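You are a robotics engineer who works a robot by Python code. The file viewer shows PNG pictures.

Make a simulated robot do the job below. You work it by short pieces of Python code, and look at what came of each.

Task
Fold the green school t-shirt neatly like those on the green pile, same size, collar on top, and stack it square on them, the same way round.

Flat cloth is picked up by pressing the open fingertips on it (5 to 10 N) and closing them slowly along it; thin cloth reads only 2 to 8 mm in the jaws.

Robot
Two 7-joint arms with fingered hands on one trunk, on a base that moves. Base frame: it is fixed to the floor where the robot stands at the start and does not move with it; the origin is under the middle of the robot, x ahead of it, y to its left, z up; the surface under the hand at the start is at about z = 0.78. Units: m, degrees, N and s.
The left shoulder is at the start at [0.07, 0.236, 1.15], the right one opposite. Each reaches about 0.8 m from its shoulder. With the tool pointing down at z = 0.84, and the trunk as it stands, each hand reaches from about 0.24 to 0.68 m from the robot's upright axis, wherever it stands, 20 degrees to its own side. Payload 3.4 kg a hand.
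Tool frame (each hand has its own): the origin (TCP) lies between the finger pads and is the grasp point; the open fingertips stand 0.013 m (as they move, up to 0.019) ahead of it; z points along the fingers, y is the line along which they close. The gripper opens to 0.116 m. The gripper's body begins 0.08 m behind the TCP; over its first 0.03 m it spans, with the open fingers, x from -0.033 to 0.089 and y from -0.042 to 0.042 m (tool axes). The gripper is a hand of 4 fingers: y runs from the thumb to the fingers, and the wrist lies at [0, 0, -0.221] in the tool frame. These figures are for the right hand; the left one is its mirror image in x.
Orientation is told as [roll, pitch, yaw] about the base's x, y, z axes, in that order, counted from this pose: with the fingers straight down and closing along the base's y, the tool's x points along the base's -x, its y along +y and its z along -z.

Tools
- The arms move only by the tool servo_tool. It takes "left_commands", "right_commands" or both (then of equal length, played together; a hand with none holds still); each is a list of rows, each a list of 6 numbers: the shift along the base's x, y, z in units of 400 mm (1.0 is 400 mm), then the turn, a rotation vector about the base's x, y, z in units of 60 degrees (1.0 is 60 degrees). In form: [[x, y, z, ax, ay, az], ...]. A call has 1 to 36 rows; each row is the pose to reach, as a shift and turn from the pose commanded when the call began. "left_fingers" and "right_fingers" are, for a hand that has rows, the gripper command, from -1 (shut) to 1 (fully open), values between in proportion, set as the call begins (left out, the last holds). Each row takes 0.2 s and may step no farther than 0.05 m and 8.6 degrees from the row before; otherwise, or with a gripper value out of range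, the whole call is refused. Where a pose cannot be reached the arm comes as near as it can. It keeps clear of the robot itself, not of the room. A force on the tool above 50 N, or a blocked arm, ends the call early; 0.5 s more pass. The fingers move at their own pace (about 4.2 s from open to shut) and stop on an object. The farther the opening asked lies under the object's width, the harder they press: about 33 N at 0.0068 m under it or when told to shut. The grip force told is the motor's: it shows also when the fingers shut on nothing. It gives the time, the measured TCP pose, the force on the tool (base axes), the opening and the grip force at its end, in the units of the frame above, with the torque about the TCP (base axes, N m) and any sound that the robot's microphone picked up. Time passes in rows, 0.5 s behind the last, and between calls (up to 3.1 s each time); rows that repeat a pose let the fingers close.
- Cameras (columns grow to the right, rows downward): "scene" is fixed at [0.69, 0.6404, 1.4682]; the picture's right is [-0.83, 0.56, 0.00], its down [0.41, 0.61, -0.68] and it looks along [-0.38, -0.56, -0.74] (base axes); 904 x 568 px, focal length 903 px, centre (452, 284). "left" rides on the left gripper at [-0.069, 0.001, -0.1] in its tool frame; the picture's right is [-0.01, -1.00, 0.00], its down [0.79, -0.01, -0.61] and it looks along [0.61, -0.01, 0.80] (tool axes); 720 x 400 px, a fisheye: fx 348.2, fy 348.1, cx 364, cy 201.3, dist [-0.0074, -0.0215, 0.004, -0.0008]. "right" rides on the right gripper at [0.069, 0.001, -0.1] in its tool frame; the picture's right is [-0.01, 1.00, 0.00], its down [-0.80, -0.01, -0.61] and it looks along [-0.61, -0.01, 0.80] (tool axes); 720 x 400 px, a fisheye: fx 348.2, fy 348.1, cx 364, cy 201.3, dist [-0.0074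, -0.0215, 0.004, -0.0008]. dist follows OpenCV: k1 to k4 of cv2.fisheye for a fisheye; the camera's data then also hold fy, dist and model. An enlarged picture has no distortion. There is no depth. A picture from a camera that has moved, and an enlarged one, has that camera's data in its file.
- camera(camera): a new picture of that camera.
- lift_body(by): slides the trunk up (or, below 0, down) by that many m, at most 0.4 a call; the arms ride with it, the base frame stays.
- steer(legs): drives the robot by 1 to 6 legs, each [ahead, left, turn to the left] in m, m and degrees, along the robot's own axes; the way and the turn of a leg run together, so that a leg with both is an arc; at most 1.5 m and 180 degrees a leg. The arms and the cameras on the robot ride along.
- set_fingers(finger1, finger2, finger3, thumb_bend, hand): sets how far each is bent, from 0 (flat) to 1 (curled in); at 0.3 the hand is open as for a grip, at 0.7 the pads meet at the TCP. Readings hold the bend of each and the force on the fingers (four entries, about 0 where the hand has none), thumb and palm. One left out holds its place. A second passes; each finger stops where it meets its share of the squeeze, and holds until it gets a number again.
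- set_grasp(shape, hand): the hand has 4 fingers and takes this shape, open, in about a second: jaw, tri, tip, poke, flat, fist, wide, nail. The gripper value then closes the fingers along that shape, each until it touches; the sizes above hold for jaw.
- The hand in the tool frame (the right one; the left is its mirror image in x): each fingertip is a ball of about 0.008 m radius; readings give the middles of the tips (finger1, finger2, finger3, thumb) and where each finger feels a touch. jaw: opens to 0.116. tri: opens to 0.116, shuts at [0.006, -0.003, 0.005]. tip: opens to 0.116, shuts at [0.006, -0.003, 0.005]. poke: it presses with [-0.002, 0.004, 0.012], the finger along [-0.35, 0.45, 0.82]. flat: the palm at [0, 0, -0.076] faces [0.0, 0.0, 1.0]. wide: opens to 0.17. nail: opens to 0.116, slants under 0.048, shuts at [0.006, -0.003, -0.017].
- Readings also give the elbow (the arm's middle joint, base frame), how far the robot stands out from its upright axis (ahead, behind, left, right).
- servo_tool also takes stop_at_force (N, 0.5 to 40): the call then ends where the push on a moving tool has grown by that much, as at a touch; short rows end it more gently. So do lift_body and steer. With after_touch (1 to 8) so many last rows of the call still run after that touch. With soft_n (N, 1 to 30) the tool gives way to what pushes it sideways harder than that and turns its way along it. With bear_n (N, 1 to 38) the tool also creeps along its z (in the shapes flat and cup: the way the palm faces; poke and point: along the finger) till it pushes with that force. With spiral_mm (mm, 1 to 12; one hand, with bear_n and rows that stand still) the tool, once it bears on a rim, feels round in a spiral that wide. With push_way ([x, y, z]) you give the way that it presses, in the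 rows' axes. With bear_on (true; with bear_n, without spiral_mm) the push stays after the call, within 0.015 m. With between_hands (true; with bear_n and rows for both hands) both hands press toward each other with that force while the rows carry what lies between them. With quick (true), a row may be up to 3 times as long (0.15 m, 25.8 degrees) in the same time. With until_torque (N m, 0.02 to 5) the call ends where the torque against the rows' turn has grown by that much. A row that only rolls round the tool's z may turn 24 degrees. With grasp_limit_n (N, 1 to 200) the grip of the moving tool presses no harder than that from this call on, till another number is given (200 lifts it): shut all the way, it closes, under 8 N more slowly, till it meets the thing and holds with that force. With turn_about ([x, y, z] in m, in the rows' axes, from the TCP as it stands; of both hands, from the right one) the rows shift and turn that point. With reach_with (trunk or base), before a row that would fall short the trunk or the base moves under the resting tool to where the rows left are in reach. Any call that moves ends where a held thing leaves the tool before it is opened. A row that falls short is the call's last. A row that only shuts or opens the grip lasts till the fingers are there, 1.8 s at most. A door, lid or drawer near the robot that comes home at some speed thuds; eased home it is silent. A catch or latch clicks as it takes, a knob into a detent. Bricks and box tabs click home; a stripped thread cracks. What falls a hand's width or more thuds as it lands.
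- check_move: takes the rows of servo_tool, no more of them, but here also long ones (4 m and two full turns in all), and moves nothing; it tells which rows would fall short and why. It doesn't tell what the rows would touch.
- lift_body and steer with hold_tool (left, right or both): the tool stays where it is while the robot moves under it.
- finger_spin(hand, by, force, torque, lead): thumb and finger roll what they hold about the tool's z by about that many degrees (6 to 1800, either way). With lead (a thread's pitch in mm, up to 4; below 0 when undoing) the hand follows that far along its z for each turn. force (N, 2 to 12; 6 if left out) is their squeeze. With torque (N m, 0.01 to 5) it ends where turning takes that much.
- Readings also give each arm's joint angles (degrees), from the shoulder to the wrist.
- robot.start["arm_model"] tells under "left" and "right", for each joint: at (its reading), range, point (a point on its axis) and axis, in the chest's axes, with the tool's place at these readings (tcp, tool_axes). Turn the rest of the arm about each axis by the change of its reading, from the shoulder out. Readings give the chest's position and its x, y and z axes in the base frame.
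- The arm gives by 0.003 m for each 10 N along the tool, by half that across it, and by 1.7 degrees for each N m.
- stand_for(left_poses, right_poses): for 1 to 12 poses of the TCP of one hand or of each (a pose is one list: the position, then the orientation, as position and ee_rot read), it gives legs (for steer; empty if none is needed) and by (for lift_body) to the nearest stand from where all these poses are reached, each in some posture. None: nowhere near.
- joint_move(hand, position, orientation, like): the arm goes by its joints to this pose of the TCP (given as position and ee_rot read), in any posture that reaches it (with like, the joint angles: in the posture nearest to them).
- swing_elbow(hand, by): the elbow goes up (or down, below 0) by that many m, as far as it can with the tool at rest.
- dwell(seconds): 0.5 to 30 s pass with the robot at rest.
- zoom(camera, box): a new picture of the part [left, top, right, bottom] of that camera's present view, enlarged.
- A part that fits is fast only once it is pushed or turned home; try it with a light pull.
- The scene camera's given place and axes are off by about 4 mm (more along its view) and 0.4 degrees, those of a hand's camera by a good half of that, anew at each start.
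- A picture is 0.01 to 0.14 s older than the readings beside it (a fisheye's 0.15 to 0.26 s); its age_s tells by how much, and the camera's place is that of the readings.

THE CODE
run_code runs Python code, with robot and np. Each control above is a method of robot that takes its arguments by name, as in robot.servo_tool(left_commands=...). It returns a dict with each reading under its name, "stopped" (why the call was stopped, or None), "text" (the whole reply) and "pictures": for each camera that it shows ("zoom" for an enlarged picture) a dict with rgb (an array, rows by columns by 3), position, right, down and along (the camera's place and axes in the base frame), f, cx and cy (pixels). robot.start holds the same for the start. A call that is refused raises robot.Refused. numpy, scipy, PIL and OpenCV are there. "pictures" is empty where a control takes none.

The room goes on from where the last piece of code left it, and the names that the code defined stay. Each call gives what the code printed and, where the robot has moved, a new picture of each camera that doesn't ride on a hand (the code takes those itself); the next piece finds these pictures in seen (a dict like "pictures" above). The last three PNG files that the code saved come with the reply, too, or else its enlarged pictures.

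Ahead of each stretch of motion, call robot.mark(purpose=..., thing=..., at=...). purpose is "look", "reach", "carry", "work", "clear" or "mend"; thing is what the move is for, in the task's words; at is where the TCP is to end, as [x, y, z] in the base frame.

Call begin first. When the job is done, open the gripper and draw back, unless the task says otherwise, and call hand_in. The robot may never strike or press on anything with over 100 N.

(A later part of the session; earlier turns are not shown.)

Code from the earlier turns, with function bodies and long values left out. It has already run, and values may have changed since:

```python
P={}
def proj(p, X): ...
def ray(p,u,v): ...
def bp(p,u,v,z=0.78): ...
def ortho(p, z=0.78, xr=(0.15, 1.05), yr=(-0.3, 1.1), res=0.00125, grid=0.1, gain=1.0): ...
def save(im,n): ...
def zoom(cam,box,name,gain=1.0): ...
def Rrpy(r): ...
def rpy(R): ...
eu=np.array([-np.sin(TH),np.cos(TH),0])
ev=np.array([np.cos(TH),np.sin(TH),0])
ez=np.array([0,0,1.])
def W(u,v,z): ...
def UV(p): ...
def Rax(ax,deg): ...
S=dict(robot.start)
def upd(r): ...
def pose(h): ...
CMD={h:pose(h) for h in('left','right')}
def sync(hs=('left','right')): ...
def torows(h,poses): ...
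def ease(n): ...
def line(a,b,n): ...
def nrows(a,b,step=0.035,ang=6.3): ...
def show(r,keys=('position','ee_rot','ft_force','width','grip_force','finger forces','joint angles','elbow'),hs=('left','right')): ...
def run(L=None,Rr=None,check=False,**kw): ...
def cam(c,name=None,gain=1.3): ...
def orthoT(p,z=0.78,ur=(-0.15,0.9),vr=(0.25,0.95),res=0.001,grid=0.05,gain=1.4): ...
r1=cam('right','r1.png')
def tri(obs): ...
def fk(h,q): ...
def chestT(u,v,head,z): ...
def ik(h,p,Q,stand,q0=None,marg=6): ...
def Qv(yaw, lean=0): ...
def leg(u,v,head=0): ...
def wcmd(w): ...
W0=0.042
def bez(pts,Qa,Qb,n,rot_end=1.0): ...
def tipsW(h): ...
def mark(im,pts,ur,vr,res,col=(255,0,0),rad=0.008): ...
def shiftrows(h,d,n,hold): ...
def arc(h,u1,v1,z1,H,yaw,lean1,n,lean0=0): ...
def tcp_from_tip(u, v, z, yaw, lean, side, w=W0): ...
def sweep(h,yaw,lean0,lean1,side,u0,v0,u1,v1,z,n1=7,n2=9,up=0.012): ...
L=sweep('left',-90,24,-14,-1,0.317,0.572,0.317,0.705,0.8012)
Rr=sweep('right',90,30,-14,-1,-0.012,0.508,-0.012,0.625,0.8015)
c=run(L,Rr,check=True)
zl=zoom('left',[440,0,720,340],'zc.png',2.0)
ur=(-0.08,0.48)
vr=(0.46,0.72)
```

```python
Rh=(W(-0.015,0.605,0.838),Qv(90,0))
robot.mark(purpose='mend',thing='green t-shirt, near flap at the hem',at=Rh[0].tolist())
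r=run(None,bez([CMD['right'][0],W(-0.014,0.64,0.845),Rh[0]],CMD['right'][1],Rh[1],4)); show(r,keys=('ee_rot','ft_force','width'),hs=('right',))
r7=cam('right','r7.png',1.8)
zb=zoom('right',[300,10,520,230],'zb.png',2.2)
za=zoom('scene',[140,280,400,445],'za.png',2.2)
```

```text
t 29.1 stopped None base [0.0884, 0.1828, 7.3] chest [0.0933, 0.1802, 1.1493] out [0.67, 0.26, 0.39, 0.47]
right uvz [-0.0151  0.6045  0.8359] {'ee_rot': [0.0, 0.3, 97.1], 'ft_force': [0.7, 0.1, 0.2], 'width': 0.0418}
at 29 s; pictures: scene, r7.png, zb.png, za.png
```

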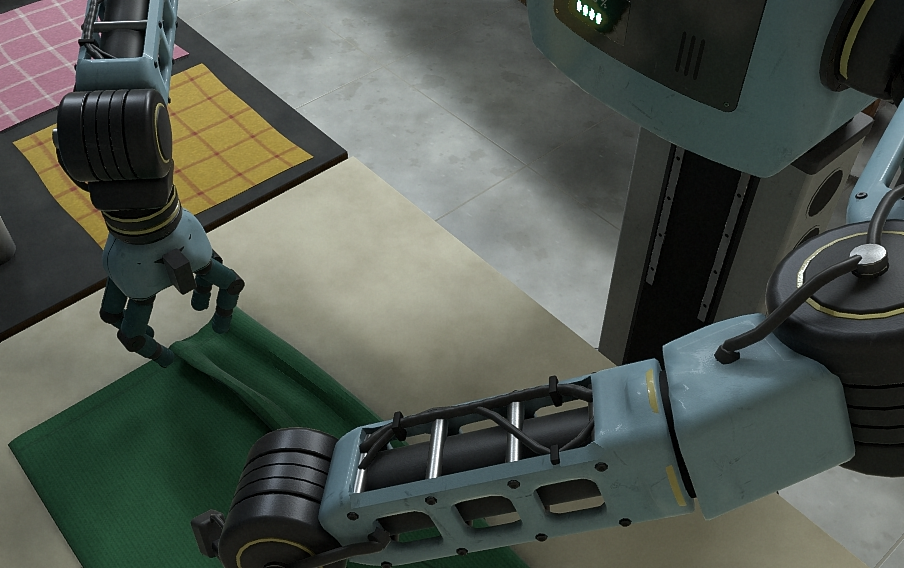

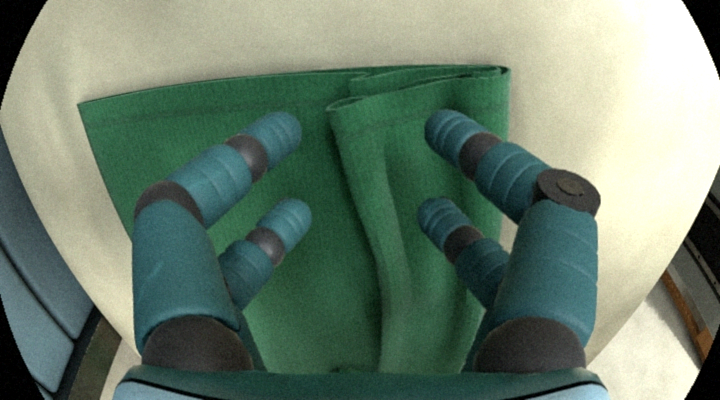

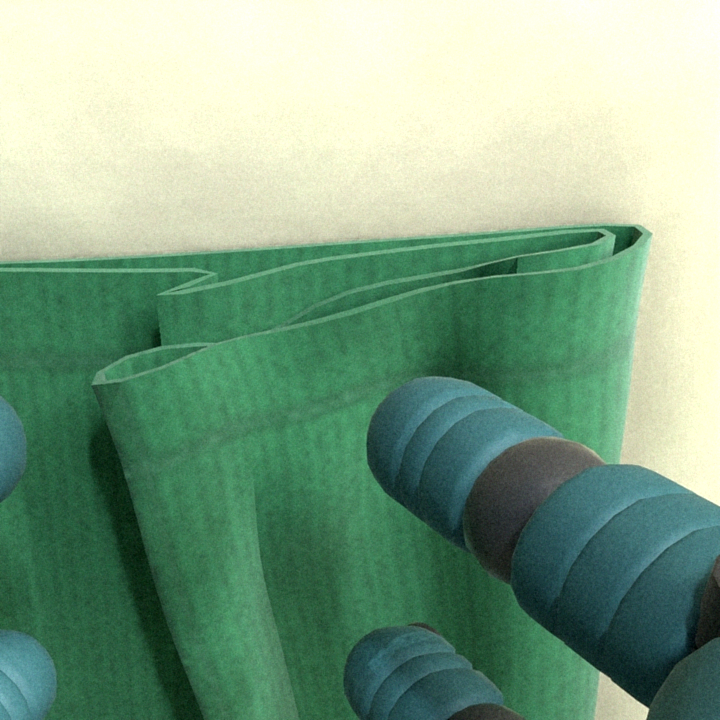

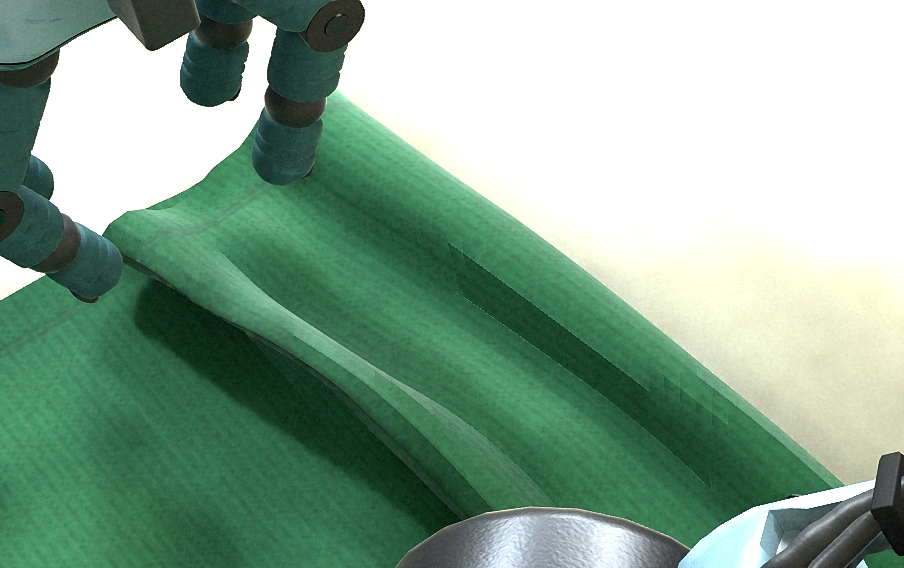

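```python
X,e=tri([(zb,(95,382)),(za,(104,232))]); print('corner',UV(X).round(4),np.round(e,4))
# hem profile on the plane u=-0.046
def bpu(p,uu,vv,u0):
    d=ray(p,uu,vv); o=np.asarray(p['position']); return UV(o+d*(u0-o@eu)/(d@eu))
for uv in [(0,263),(0,270),(215,274),(162,293),(300,262),(605,230),(648,232),(610,258),(520,272),(450,281),(350,309),(220,343),(140,374),(95,382),(130,350)]: print(uv,bpu(zb,*uv,-0.046).round(4))
ur=(-0.08,0.3);vr=(0.48,0.68)
save(np.vstack([orthoT(q,z=0.80,ur=ur,vr=vr,res=0.0005,gain=2.0,grid=0.02) for q in (za,r7)]),'a.png')
```

```text
corner [-0.0278  0.6181  0.7991] [0.0014 0.0014]
(0, 263) [-0.046   0.6312  0.8001]
(0, 270) [-0.046   0.6306  0.8035]
(215, 274) [-0.046   0.6013  0.8065]
(162, 293) [-0.046   0.6082  0.8144]
(300, 262) [-0.046   0.5895  0.8013]
(605, 230) [-0.046   0.5423  0.7864]
(648, 232) [-0.046   0.5363  0.7878]
(610, 258) [-0.046   0.5466  0.8011]
(520, 272) [-0.046   0.5607  0.8071]
(450, 281) [-0.046   0.5708  0.8107]
(350, 309) [-0.046   0.5851  0.8214]
(220, 343) [-0.046   0.6011  0.8325]
(140, 374) [-0.046   0.6096  0.8414]
(95, 382) [-0.046   0.6142  0.8434]
(130, 350) [-0.046   0.6111  0.8344]
at 29 s; pictures: a.png
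```

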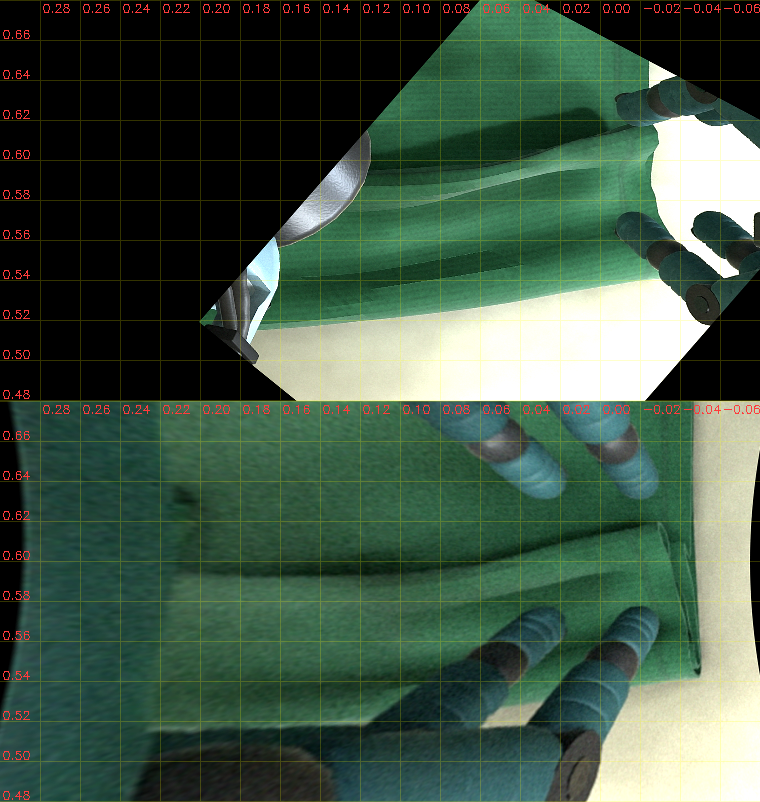

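```python
robot.mark(purpose='mend',thing='green t-shirt, near flap at the hem',at=W(-0.010,0.579,0.797).tolist())
Rr=[(W(-0.010,0.605,z),Qv(90,2.5)) for z in (0.822,0.811,0.805,0.803,0.803,0.803,0.803)]
r=run(None,Rr,bear_n=4); show(r,keys=('ee_rot','ft_force','moment','width','finger forces'),hs=('right',))
r=run(None,shiftrows('right',-0.014*ev,4,1),bear_n=4,right_fingers=wcmd(W0+0.028)); show(r,keys=('ee_rot','ft_force','moment','width'),hs=('right',))
r7=cam('right','r7.png',1.8)
zb=zoom('right',[300,10,560,270],'zb.png',2.2)
```

```text
t 30.9 stopped None base [0.0884, 0.1828, 7.3] chest [0.0931, 0.1803, 1.1493] out [0.67, 0.26, 0.39, 0.46]
right uvz [-0.0104  0.6042  0.7968] {'ee_rot': [2.6, 0.2, 97.1], 'ft_force': [0.8, 0.1, 2.5], 'moment': [-0.01, 0.09, 0.01], 'width': 0.0426, 'finger forces': [0.1, 0.0, 0.0, 0.0, 0.1, 0.0]}
t 32.7 stopped None base [0.0884, 0.1828, 7.3] chest [0.0931, 0.1803, 1.1493] out [0.67, 0.26, 0.39, 0.47]
right uvz [-0.0105  0.59    0.7956] {'ee_rot': [2.7, 0.1, 97.1], 'ft_force': [0.5, 0.5, 1.3], 'moment': [-0.05, 0.07, 0.01], 'width': 0.0206}
at 33 s; pictures: scene, r7.png, zb.png
```

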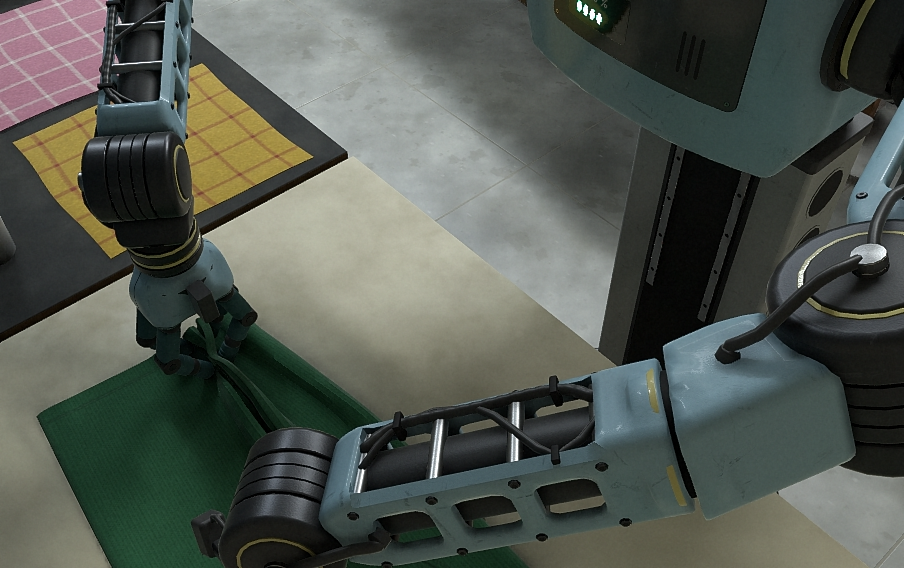

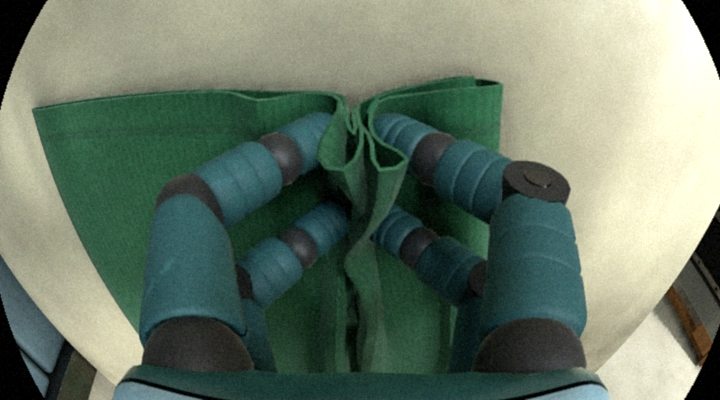

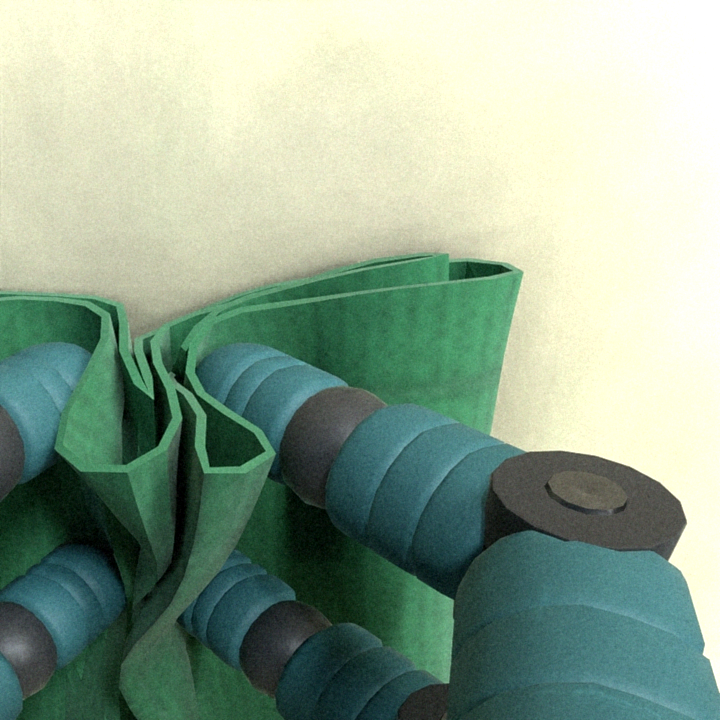

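```python
print(W0,wcmd(W0+0.028)); print(r['text'])
rr=robot.camera(camera='right'); print(rr['text'])
```

```text
0.042 0.2068965517241379
time_s: 32.7
left_position: [0.6851, 0.4067, 0.8241]
left_ee_rot: [14.0, -0.1, -82.8]
left_ft_force: [-1.2, 0.4, -0.5]
left_moment: [-0.07, -0.2, -0.02]
left_width: 0.0437
left_grip_force: 0.1
left_shape: jaw
left_bend: [0.55, 0.55, 0.55, 0.55]
left_finger forces: [0.1, 0.0, 0.1, 0.0, 0.0, 0.1]
left_fingertips: [[-0.0181, 0.0286, 0.004], [0.0187, 0.0292, 0.0044], [0.0194, -0.0291, 0.0042], [-0.019, -0.0292, 0.0043]]
left_joint angles: [92.6, 22.4, -116.1, 67.2, 91.6, -57.8, 46.6]
left_elbow: [0.379, 0.537, 1.149]
right_position: [0.5867, 0.0635, 0.7956]
right_ee_rot: [2.7, 0.1, 97.1]
right_ft_force: [0.5, 0.5, 1.3]
right_moment: [-0.05, 0.07, 0.01]
right_width: 0.0206
right_grip_force: 3.4
right_shape: jaw
right_bend: [0.7, 0.71, 0.67, 0.63]
right_finger forces: [0.0, 0.1, 0.0, 0.1, 0.0, 0.1]
right_fingertips: [[0.0199, 0.0102, 0.0018], [-0.0192, 0.0079, 0.0014], [-0.0184, -0.0133, 0.0027], [0.0176, -0.0137, 0.0013]]
right_joint angles: [81.3, 41.3, -101.6, 93.1, 84.2, -74.8, -126.6]
right_elbow: [0.429, -0.174, 1.11]
right joints allow a turn about the tool's z of: [300.0, -40.0]
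trunk travel left (down, up): [-0.657, 0.283]
robot x, y, heading: [0.0884, 0.1828, 7.3]
stands out: [0.67, 0.26, 0.39, 0.47]
chest position: [0.0931, 0.1803, 1.1493]
chest axes: [[0.9916, 0.1293, -0.0032], [-0.1293, 0.9916, 0.0002], [0.0032, 0.0003, 1.0]]
taken
at 33 s; pictures: none, as the robot has not moved
```

```python
robot.mark(purpose='mend',thing='green t-shirt, bunched hem',at=W(-0.010,0.604,0.796).tolist())
r=run(None,shiftrows('right',0.014*ev+0.0005*ez,6,1),right_fingers=wcmd(W0)); show(r,keys=('ee_rot','ft_force','moment','width','grip_force','bend','fingertips'),hs=('right',))
r7=cam('right','r7.png',1.8)
zb=zoom('right',[270,10,560,270],'zb.png',2.2)
```

```text
t 35.3 stopped None base [0.0885, 0.1828, 7.3] chest [0.0932, 0.1803, 1.1493] out [0.67, 0.26, 0.39, 0.46]
right uvz [-0.0102  0.6045  0.7963] {'ee_rot': [2.7, 0.2, 97.1], 'ft_force': [0.0, 0.0, 1.9], 'moment': [-0.01, -0.06, 0.01], 'width': 0.0158, 'grip_force': 2.2, 'bend': [0.69, 0.68, 0.69, 0.65], 'fingertips': [[0.0185, 0.0111, 0.0031], [-0.0192, 0.0122, 0.0027], [-0.0196, -0.0114, 0.003], [0.0196, -0.0143, 0.0035]]}
at 35 s; pictures: scene, r7.png, zb.png
```

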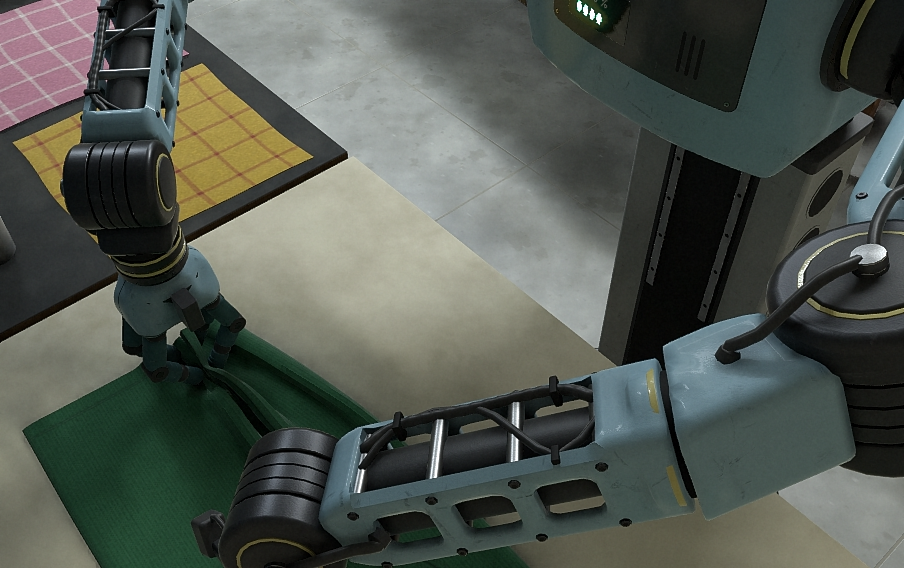

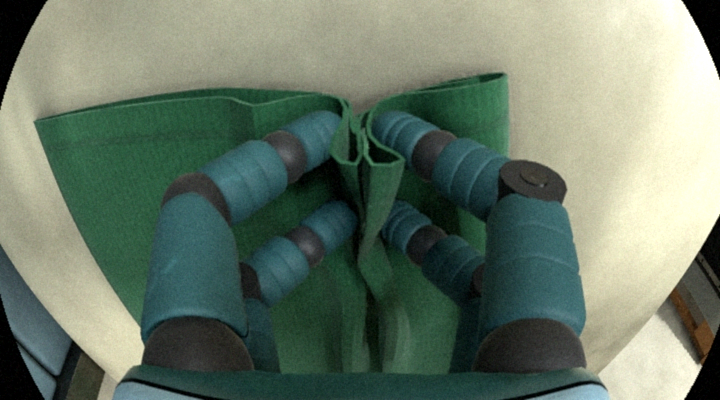

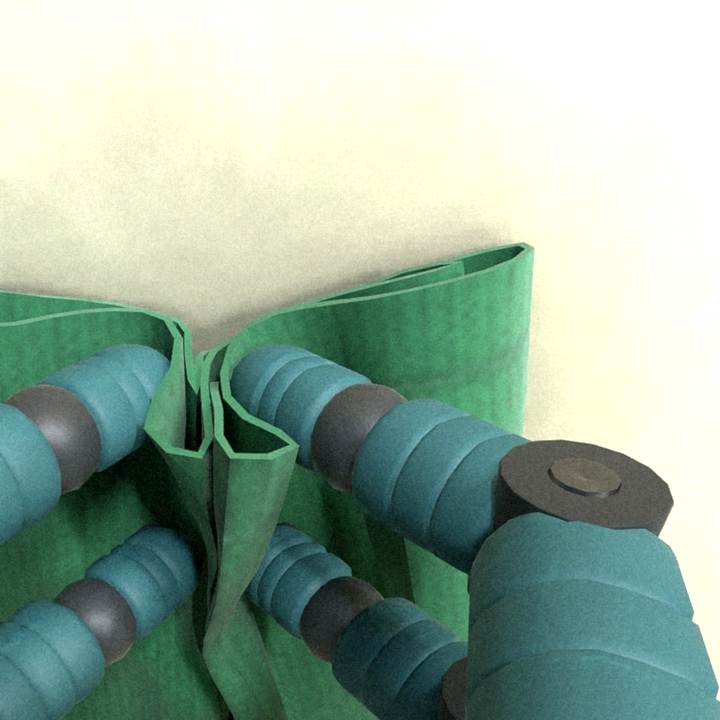

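```python
robot.mark(purpose='mend',thing='green t-shirt, bunched hem',at=(CMD['right'][0]+0.008*ez).tolist())
r=run(None,shiftrows('right',0.008*ez,2,6),right_fingers=wcmd(0.05)); show(r,keys=('ee_rot','ft_force','moment','width','grip_force','bend','fingertips'),hs=('right',))
r7=cam('right','r7.png',1.8)
zb=zoom('right',[250,10,560,290],'zb.png',2.2)
za=zoom('scene',[100,270,400,460],'za.png',2.2)
```

```text
t 37.1 stopped None base [0.0884, 0.1828, 7.3] chest [0.0933, 0.1802, 1.1493] out [0.67, 0.26, 0.39, 0.46]
right uvz [-0.0101  0.6041  0.8038] {'ee_rot': [2.7, 0.2, 97.1], 'ft_force': [0.9, 0.4, 0.0], 'moment': [-0.06, 0.15, -0.01], 'width': 0.0496, 'grip_force': 0.1, 'bend': [0.53, 0.53, 0.53, 0.53], 'fingertips': [[0.0193, 0.0323, 0.0049], [-0.0196, 0.0328, 0.0048], [-0.0189, -0.0331, 0.0051], [0.0192, -0.0323, 0.0051]]}
at 37 s; pictures: scene, r7.png, zb.png, za.png
```

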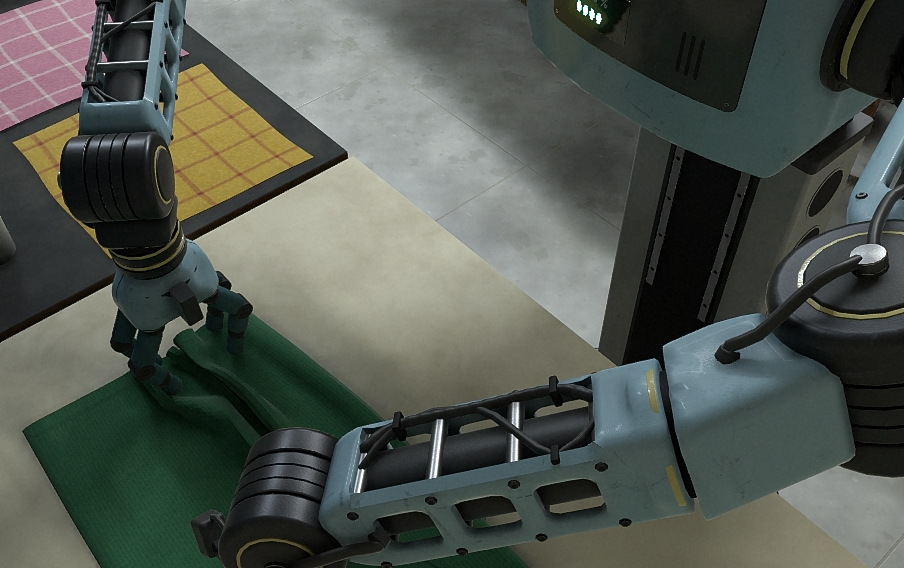

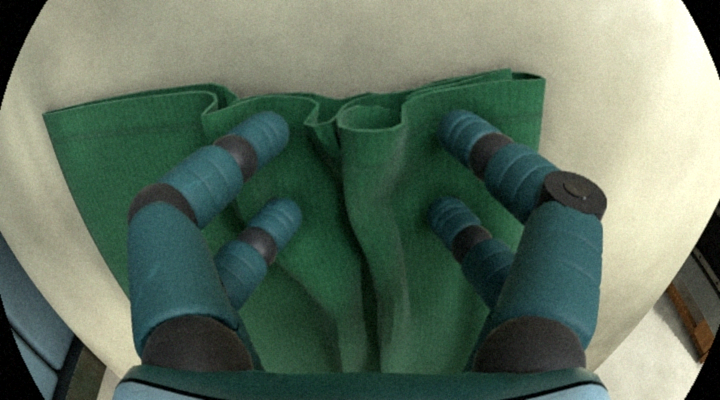

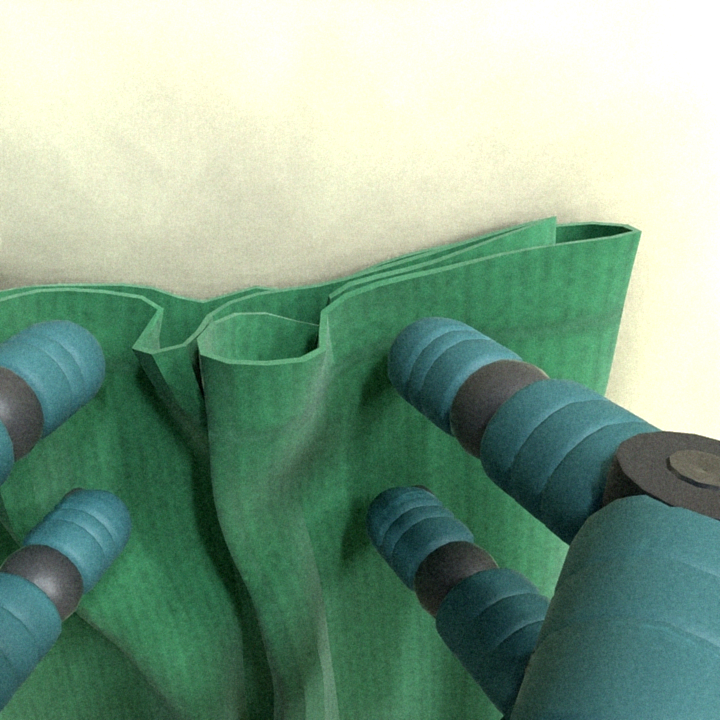

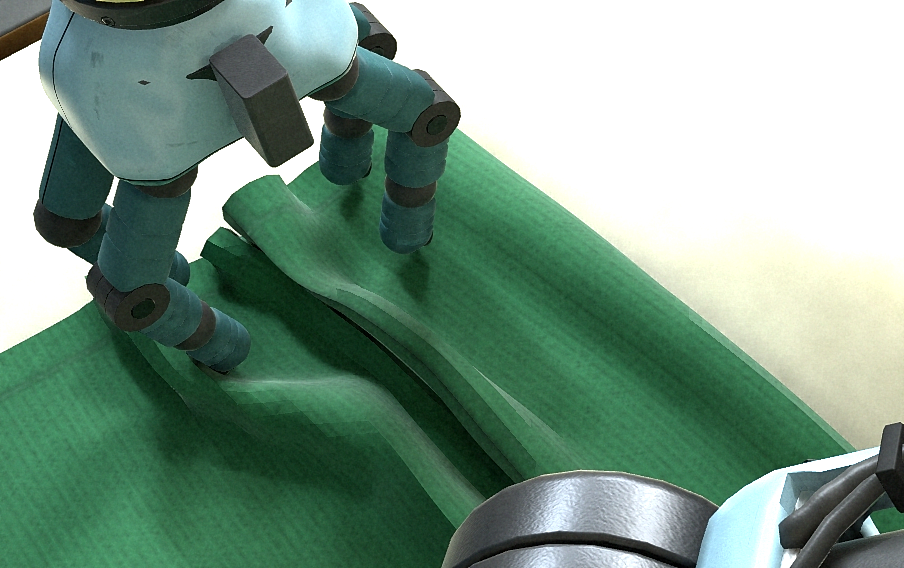

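```python
for nme,a,b in [('edge left',(200,350),(224,210)),('edge right',(318,352),(279,176)),('ridge',(135,348),(201,252))]:
    X,e=tri([(zb,a),(za,b)]); print(nme,UV(X).round(4),np.round(e,4))
print('crease',UV(bp(zb,640,232,z=0.787)),'far corner',UV(bp(r7,43,113,z=0.783)),UV(bp(seen['scene'],23,430,z=0.783)))
ur=(-0.08,0.3);vr=(0.48,0.80)
save(np.hstack([orthoT(q,z=0.787,ur=ur,vr=vr,res=0.0006,gain=2.0,grid=0.02) for q in (seen['scene'],r7)]),'a.png')
```

```text
edge left [-0.0314  0.6103  0.8002] [0.0011 0.0011]
edge right [-0.031   0.5902  0.8013] [0.0009 0.0009]
ridge [-0.0283  0.6225  0.7919] [0.0012 0.0012]
crease [-0.04573133  0.53192673  0.787     ] far corner [-0.0487569   0.76006909  0.783     ] [-0.04306394  0.75871467  0.783     ]
at 37 s; pictures: a.png
```

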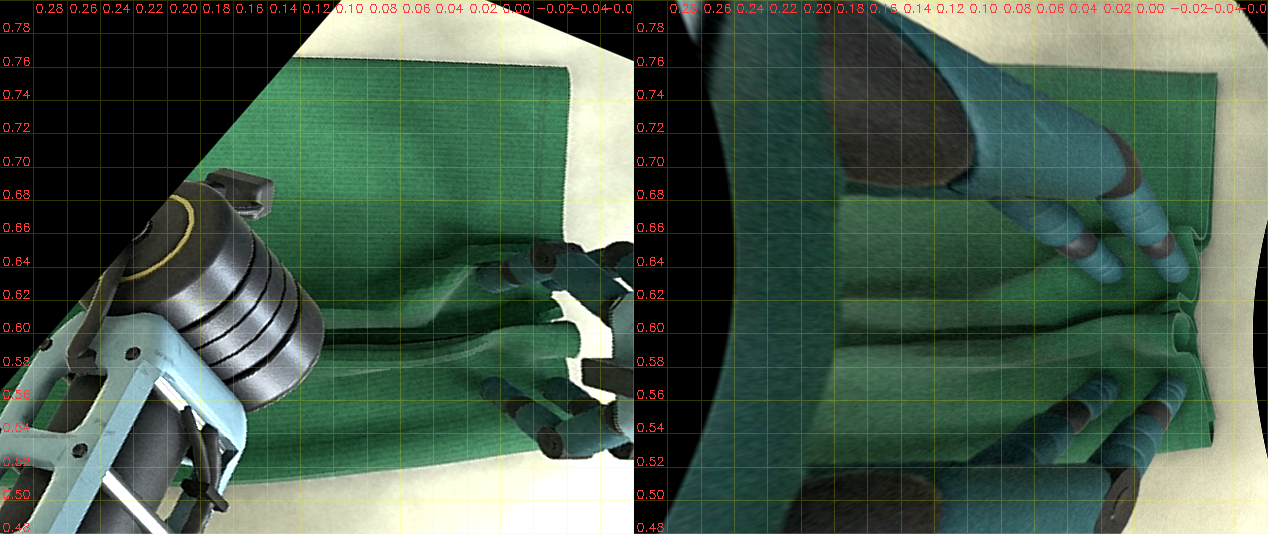

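```python
w=0.0496
t0=UV(tipsW('right')[:2].mean(0)); print(t0)
Rr=[tcp_from_tip(-0.008,0.567,0.804,90,-4,-1,w),tcp_from_tip(-0.006,0.562,0.805,90,-11,-1,w),tcp_from_tip(-0.004,0.558,0.802,90,-18,-1,w),tcp_from_tip(-0.004,0.556,0.797,90,-20,-1,w),tcp_from_tip(-0.004,0.556,0.7938,90,-20,-1,w),tcp_from_tip(-0.004,0.556,0.7932,90,-20,-1,w)]
Rr+=[tcp_from_tip(-0.004-0.002*s,0.556-0.027*s,0.7932,90,-20,-1,w) for s in np.linspace(0.2,1,5)]
robot.mark(purpose='mend',thing='green t-shirt, draw the hem straight',at=Rr[-1][0].tolist())
r=run(None,Rr); show(r,keys=('ee_rot','ft_force','width','grip_force'),hs=('right',)); print([UV(t).round(4) for t in tipsW('right')])
r7=cam('right','r7.png',1.8)
ur=(-0.08,0.3);vr=(0.48,0.80)
save(np.hstack([orthoT(q,z=0.787,ur=ur,vr=vr,res=0.0006,gain=2.0,grid=0.02) for q in (cam('scene'),r7)]),'a.png')
```

```text
[-0.00989762  0.57135644  0.8004882 ]
t 40.1 stopped None base [0.0884, 0.1828, 7.3] chest [0.093, 0.1801, 1.1504] out [0.67, 0.26, 0.39, 0.51]
right uvz [-0.0057  0.5582  0.8091] {'ee_rot': [-19.9, 0.0, 97.1], 'ft_force': [0.7, -0.5, 1.1], 'width': 0.0498, 'grip_force': 0.1}
[array([-0.025 ,  0.5294,  0.7935]), array([0.0139, 0.529 , 0.7934]), array([0.0131, 0.5911, 0.8156]), array([-0.025 ,  0.5903,  0.8153])]
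at 40 s; pictures: scene, r7.png, a.png
```

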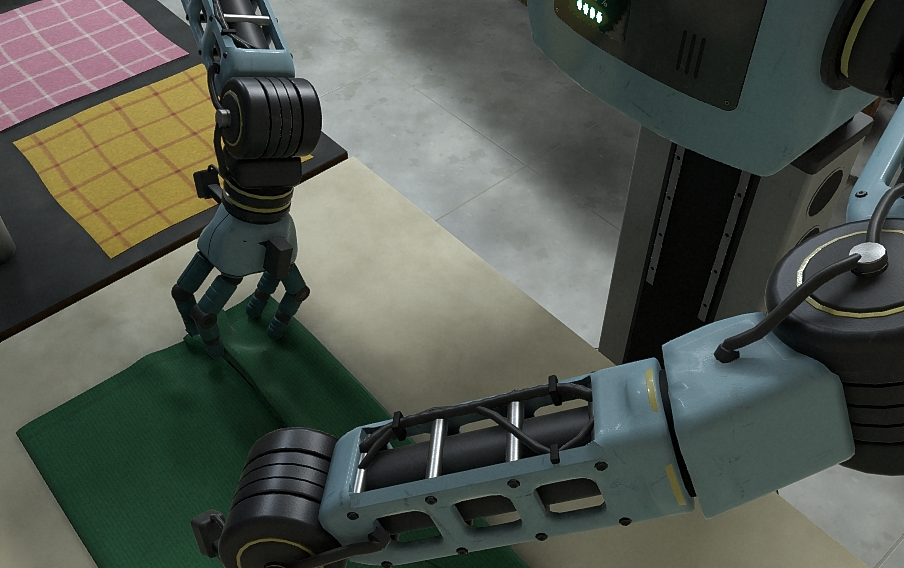

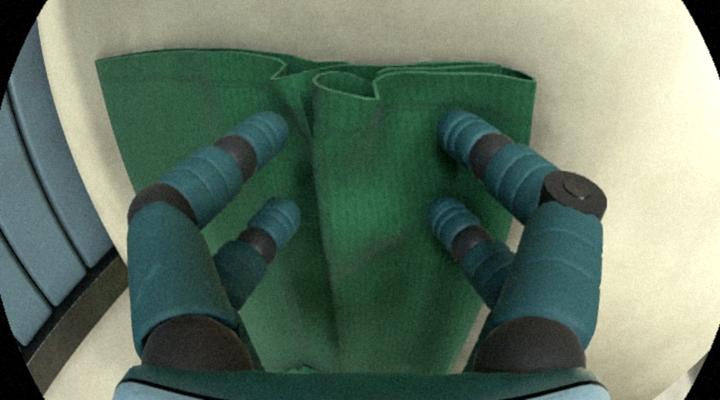

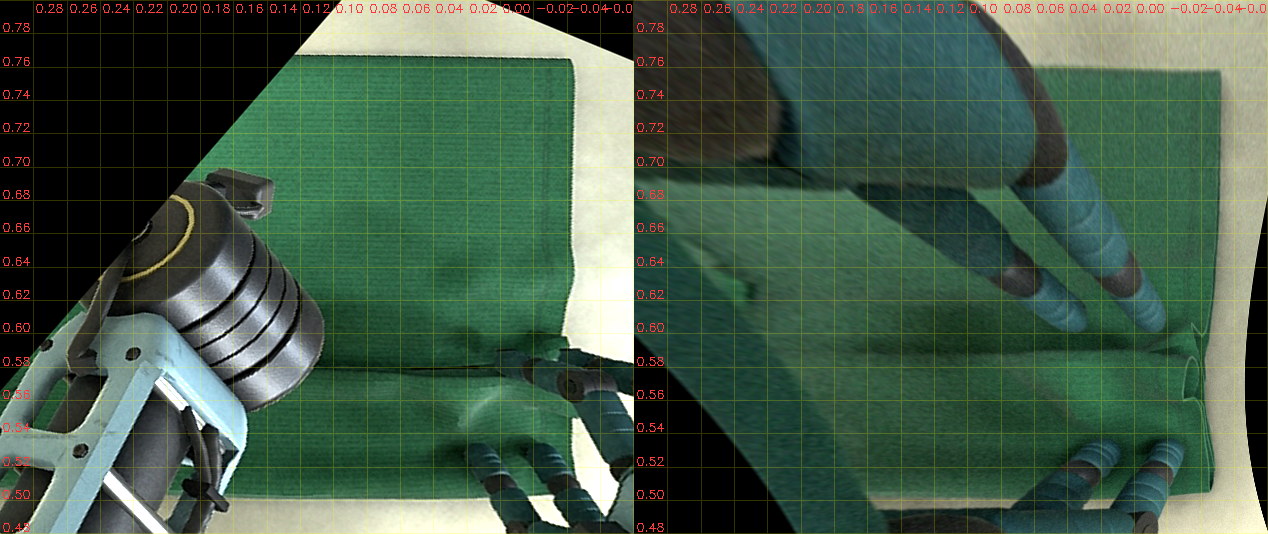

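```python
l7=cam('left')
zl=zoom('left',[20,0,330,310],'zc.png',1.8)
save(orthoT(zl,z=0.783,ur=(0.1,0.55),vr=(0.65,1.0),res=0.0005,gain=1.8,grid=0.02),'a.png')
def intool(p,h,uu,vv,x0):
    pp,Q=pose(h); o=Q.T@(np.asarray(p['position'])-pp); d=Q.T@ray(p,uu,vv); return o+d*(x0-o[0])/d[0]
for uv in [(153,183),(120,195),(608,215)]: print(uv,intool(l7,'left',*uv,-0.028).round(4),intool(l7,'left',*uv,-0.019).round(4))
for uv in [(0,220),(176,226)]: print(UV(bp(zl,*uv,z=0.78)))
print([ (uv,UV(bp(l7,*uv,z=0.78)).round(3),UV(bp(l7,*uv,z=0.0)).round(3)) for uv in [(25,48),(105,12)]])
```

```text
(153, 183) [-0.028   0.0519 -0.0389] [-0.019   0.063  -0.0256]
(120, 195) [-0.028   0.0599 -0.0437] [-0.019   0.0727 -0.0315]
(608, 215) [-0.028  -0.0541 -0.0503] [-0.019  -0.0663 -0.0395]
[0.19049334 1.04489205 0.78      ]
[0.19904162 0.926553   0.78      ]
[((25, 48), array([0.242, 1.067, 0.78 ]), array([0.209, 3.05 , 0.   ])), ((105, 12), array([0.244, 0.907, 0.78 ]), array([0.222, 2.006, 0.   ]))]
at 40 s; pictures: zc.png, a.png
```

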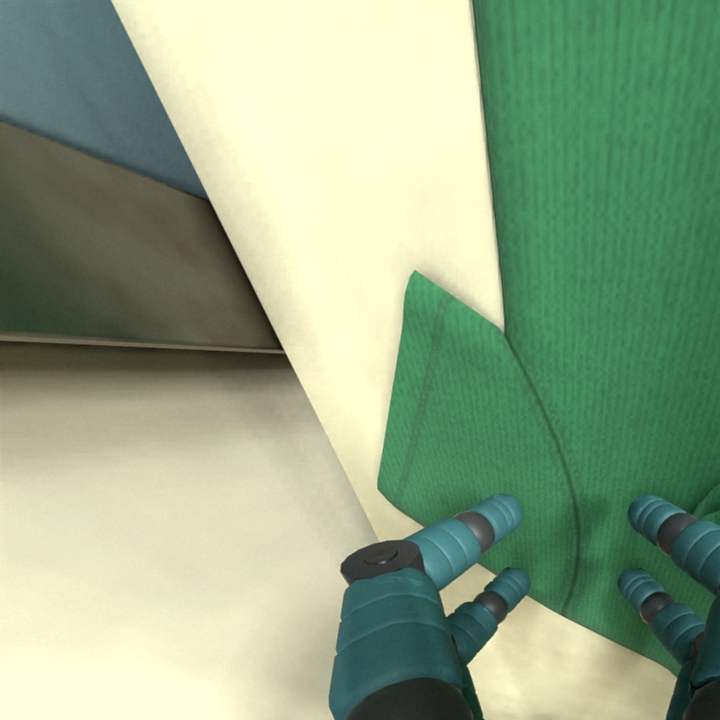

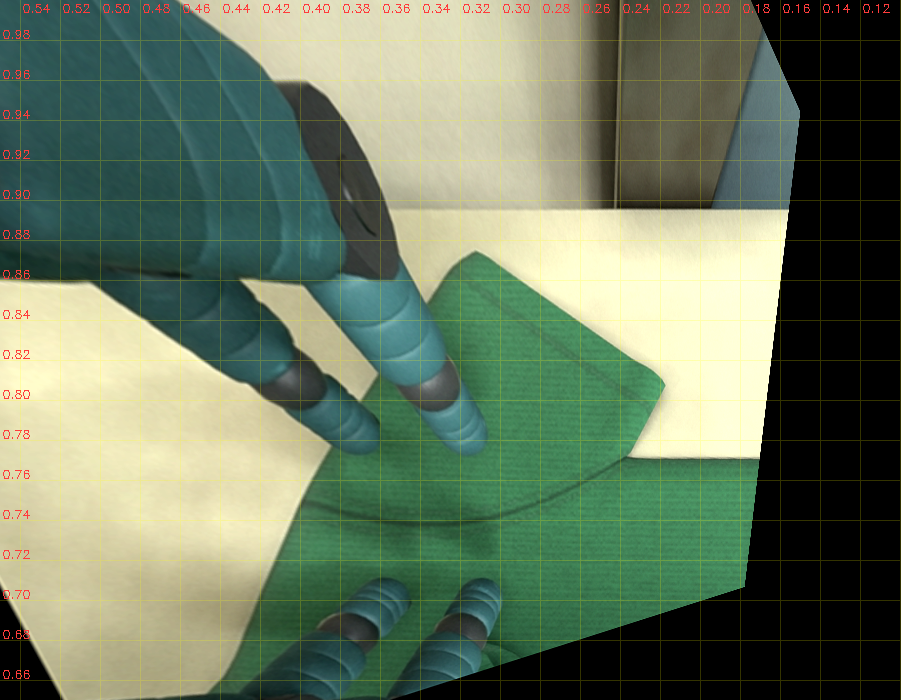

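```python
zr=zoom('right',[20,240,180,400],'zr.png',2.2)
for uv in [(125,262),(25,350),(128,290),(50,385)]: print(uv,bpu(r7,*uv,0.242).round(3))
print(UV(l7['position']),UV(r7['position']))
```

```text
(125, 262) [0.242 0.946 0.764]
(25, 350) [0.242 0.996 0.987]
(128, 290) [0.242 0.898 0.799]
(50, 385) [0.242 0.903 0.985]
[0.24850733 0.70813004 0.9211    ] [-0.07472067  0.52285791  0.9034    ]
at 40 s; pictures: zr.png
```

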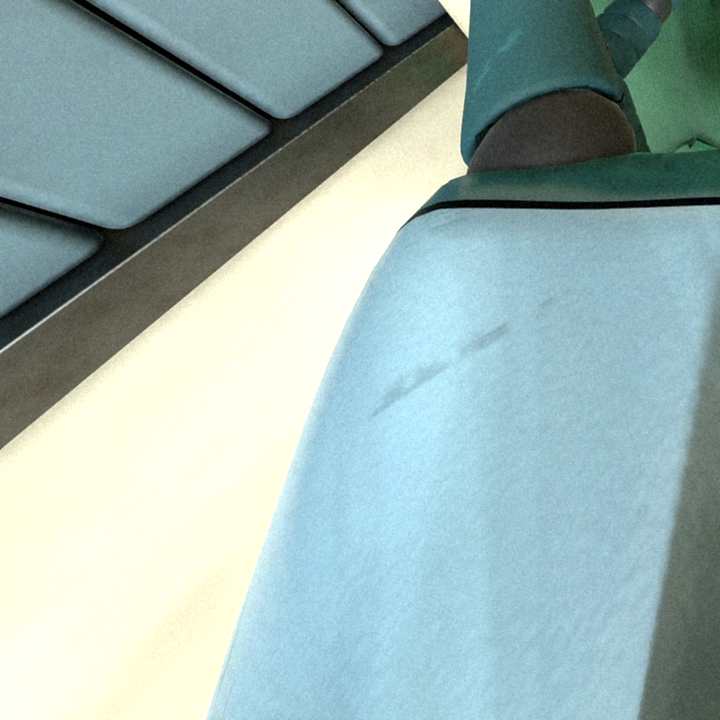

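```python
# chest's lower front corner seen from the fixed camera at two base places
sc=P['scene']
A=np.zeros((3,3)); b=np.zeros(3)
for (x,y,hd),uv in [((-0.0016,0.0037,0.1),(668,38)),((0.0884,0.1828,7.3),(775,175))]:
    Rb=Rax(ez,hd); o=Rb.T@(np.asarray(sc['position'])-np.array([x,y,0])); d=Rb.T@ray(sc,*uv); M=np.eye(3)-np.outer(d,d); A+=M; b+=M@o
print('chest corner',np.linalg.solve(A,b))
du,dv=-0.02,0.111
Lh=(W(0.305-du,0.814-dv,0.83),Qv(-90)); Rh=(W(-0.02-du,0.735-dv,0.83),Qv(90))
n=6
L=line(CMD['left'],Lh,n); Rr=bez([CMD['right'][0],CMD['right'][0]+0.035*ez,Rh[0]+0.01*ez-0.03*ev,Rh[0]],CMD['right'][1],Rh[1],n)
robot.mark(purpose='reach',thing='green t-shirt, far sleeve and hem corner',at=W(0.305,0.826,0.796).tolist())
r=run(L,Rr[:n]); show(r,keys=('ee_rot','width'))
```

```text
chest corner [0.11430773 0.13924669 1.00632793]
t 41.8 stopped None base [0.0884, 0.1828, 7.3] chest [0.0936, 0.1804, 1.1504] out [0.66, 0.26, 0.38, 0.45]
left uvz [0.3253 0.7025 0.8286] {'ee_rot': [0.0, -0.1, -82.8], 'width': 0.0437}
right uvz [5.000e-04 6.241e-01 8.299e-01] {'ee_rot': [0.0, 0.4, 97.2], 'width': 0.0498}
at 42 s; pictures: scene
```

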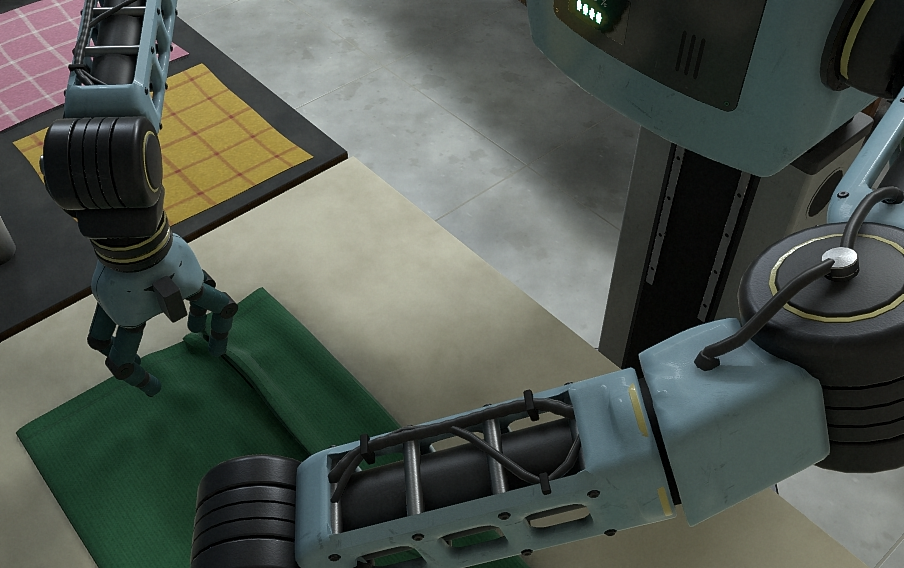

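```python
zq=dict(r1)  # earlier fisheye view of the legs
for uv in [(333,11),(326,13),(312,5)]: print(UV(bp(r1,*uv,z=0)).round(3))
for uv in [(420,150),(425,185),(455,192)]: print(bp(P['left'],*uv,z=0.26).round(3))
for uv in [(734,400),(725,440),(520,288)]: print(bp(P['scene'],*uv,z=0.26).round(3))
l8=cam('left','l8.png',1.7); r8=cam('right','r8.png',1.7)
zl=zoom('left',[200,0,720,400],'zc.png',1.7)
save(orthoT(zl,z=0.786,ur=(0.0,0.55),vr=(0.45,0.92),res=0.0006,gain=1.8,grid=0.02),'a.png')
```

```text
[-0.142  0.333  0.   ]
[-0.158  0.345  0.   ]
[-0.203  0.336  0.   ]
[-0.036  0.234  0.26 ]
[-0.167  0.204  0.26 ]
[-0.195  0.096  0.26 ]
[-0.165  0.19   0.26 ]
[-0.097  0.236  0.26 ]
[-0.024 -0.201  0.26 ]
at 42 s; pictures: r8.png, zc.png, a.png
```

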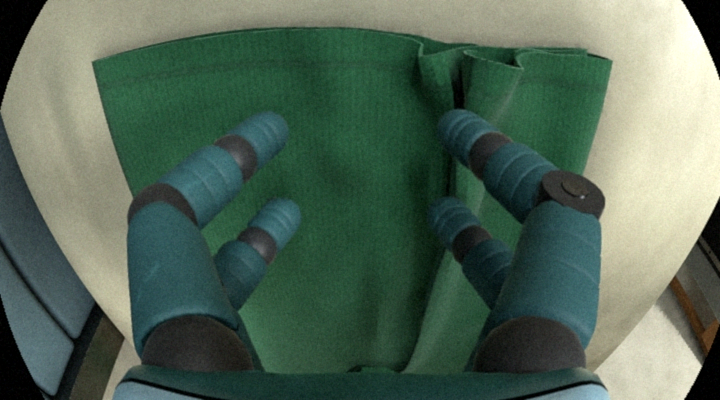

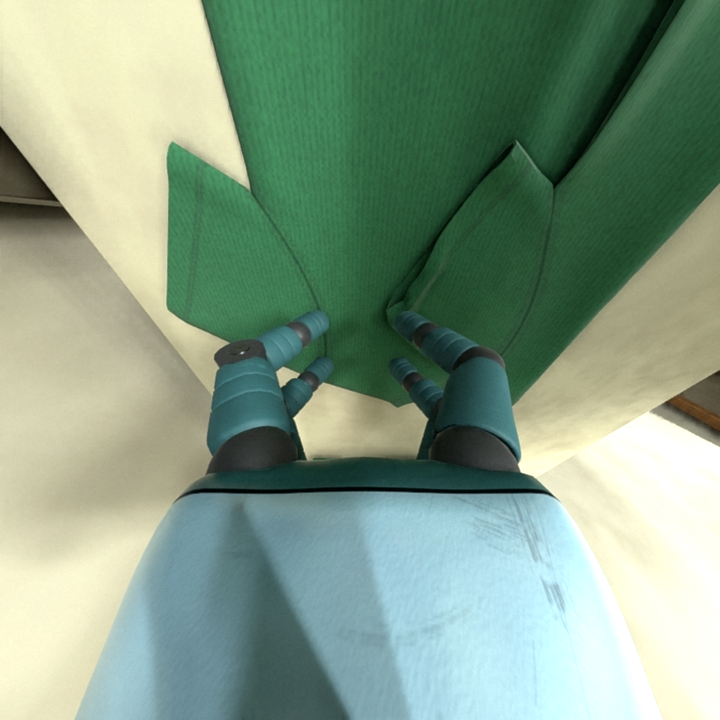

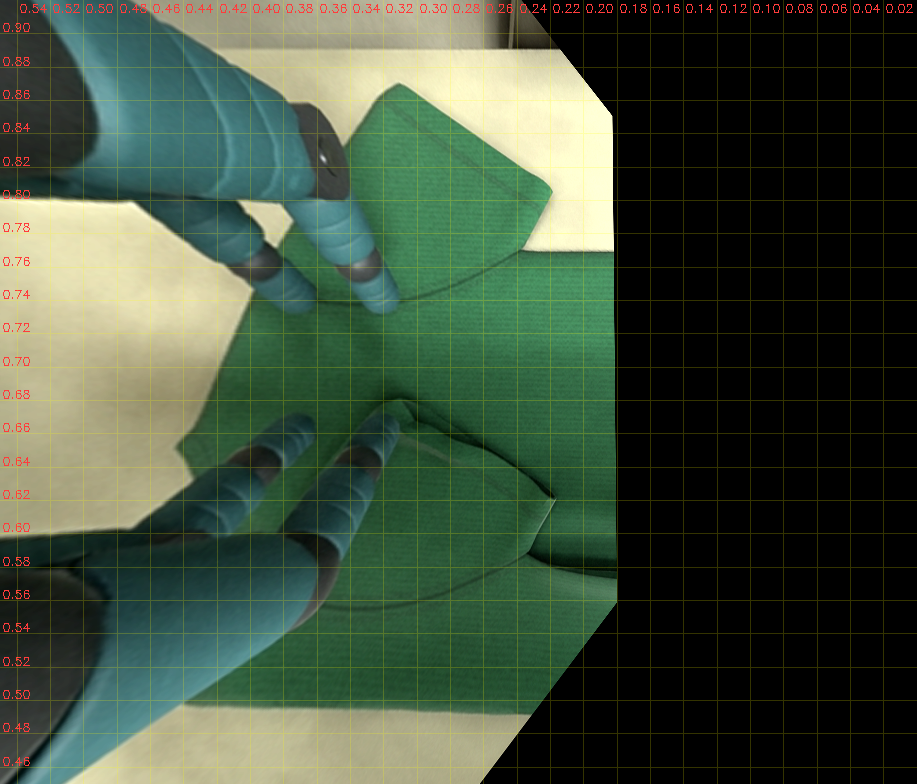

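```python
lg=leg(0.15,0.222); print(lg)
r=upd(robot.steer(legs=[lg])); show(r,keys=('ee_rot','width','joint angles')); sync()
print(UV(np.r_[S['robot x, y, heading'][:2],0]))
l9=cam('left'); r9=cam('right')
ur=(0.22,0.42);vr=(0.72,0.92)
a=mark(orthoT(l9,z=0.784,ur=ur,vr=vr,res=0.0004,grid=0.02,gain=1.6),[(0.303+i*0.019,0.825+j*0.024) for i in(-1,1) for j in(-1,1)],ur,vr,0.0004)
ur=(-0.1,0.1);vr=(0.62,0.82)
b=mark(orthoT(r9,z=0.784,ur=ur,vr=vr,res=0.0004,grid=0.02,gain=1.6),[(-0.02+i*0.019,0.739+j*0.021) for i in(-1,1) for j in(-1,1)],ur,vr,0.0004)
save(np.hstack([a[:500,:500],b[:500,:500]]),'a.png')
```

```text
[0.11136842017155664, -0.0203763071542301, -0.09999999999999964]
t 43.8 stopped None base [0.2001, 0.1722, 7.6] chest [0.2034, 0.1744, 1.1504] out [0.66, 0.26, 0.38, 0.45]
left uvz [0.3044 0.8115 0.829 ] {'ee_rot': [0.1, -0.1, -82.9], 'width': 0.0437, 'joint angles': [90.2, 19.8, -111.7, 57.7, 102.0, -71.6, 35.8]}
right uvz [-0.0208  0.7327  0.8299] {'ee_rot': [-0.1, 0.2, 97.0], 'width': 0.0498, 'joint angles': [84.1, 37.8, -99.1, 88.3, 85.3, -77.2, -128.3]}
[0.14576297 0.22010453 0.        ]
at 44 s; pictures: scene, a.png
```

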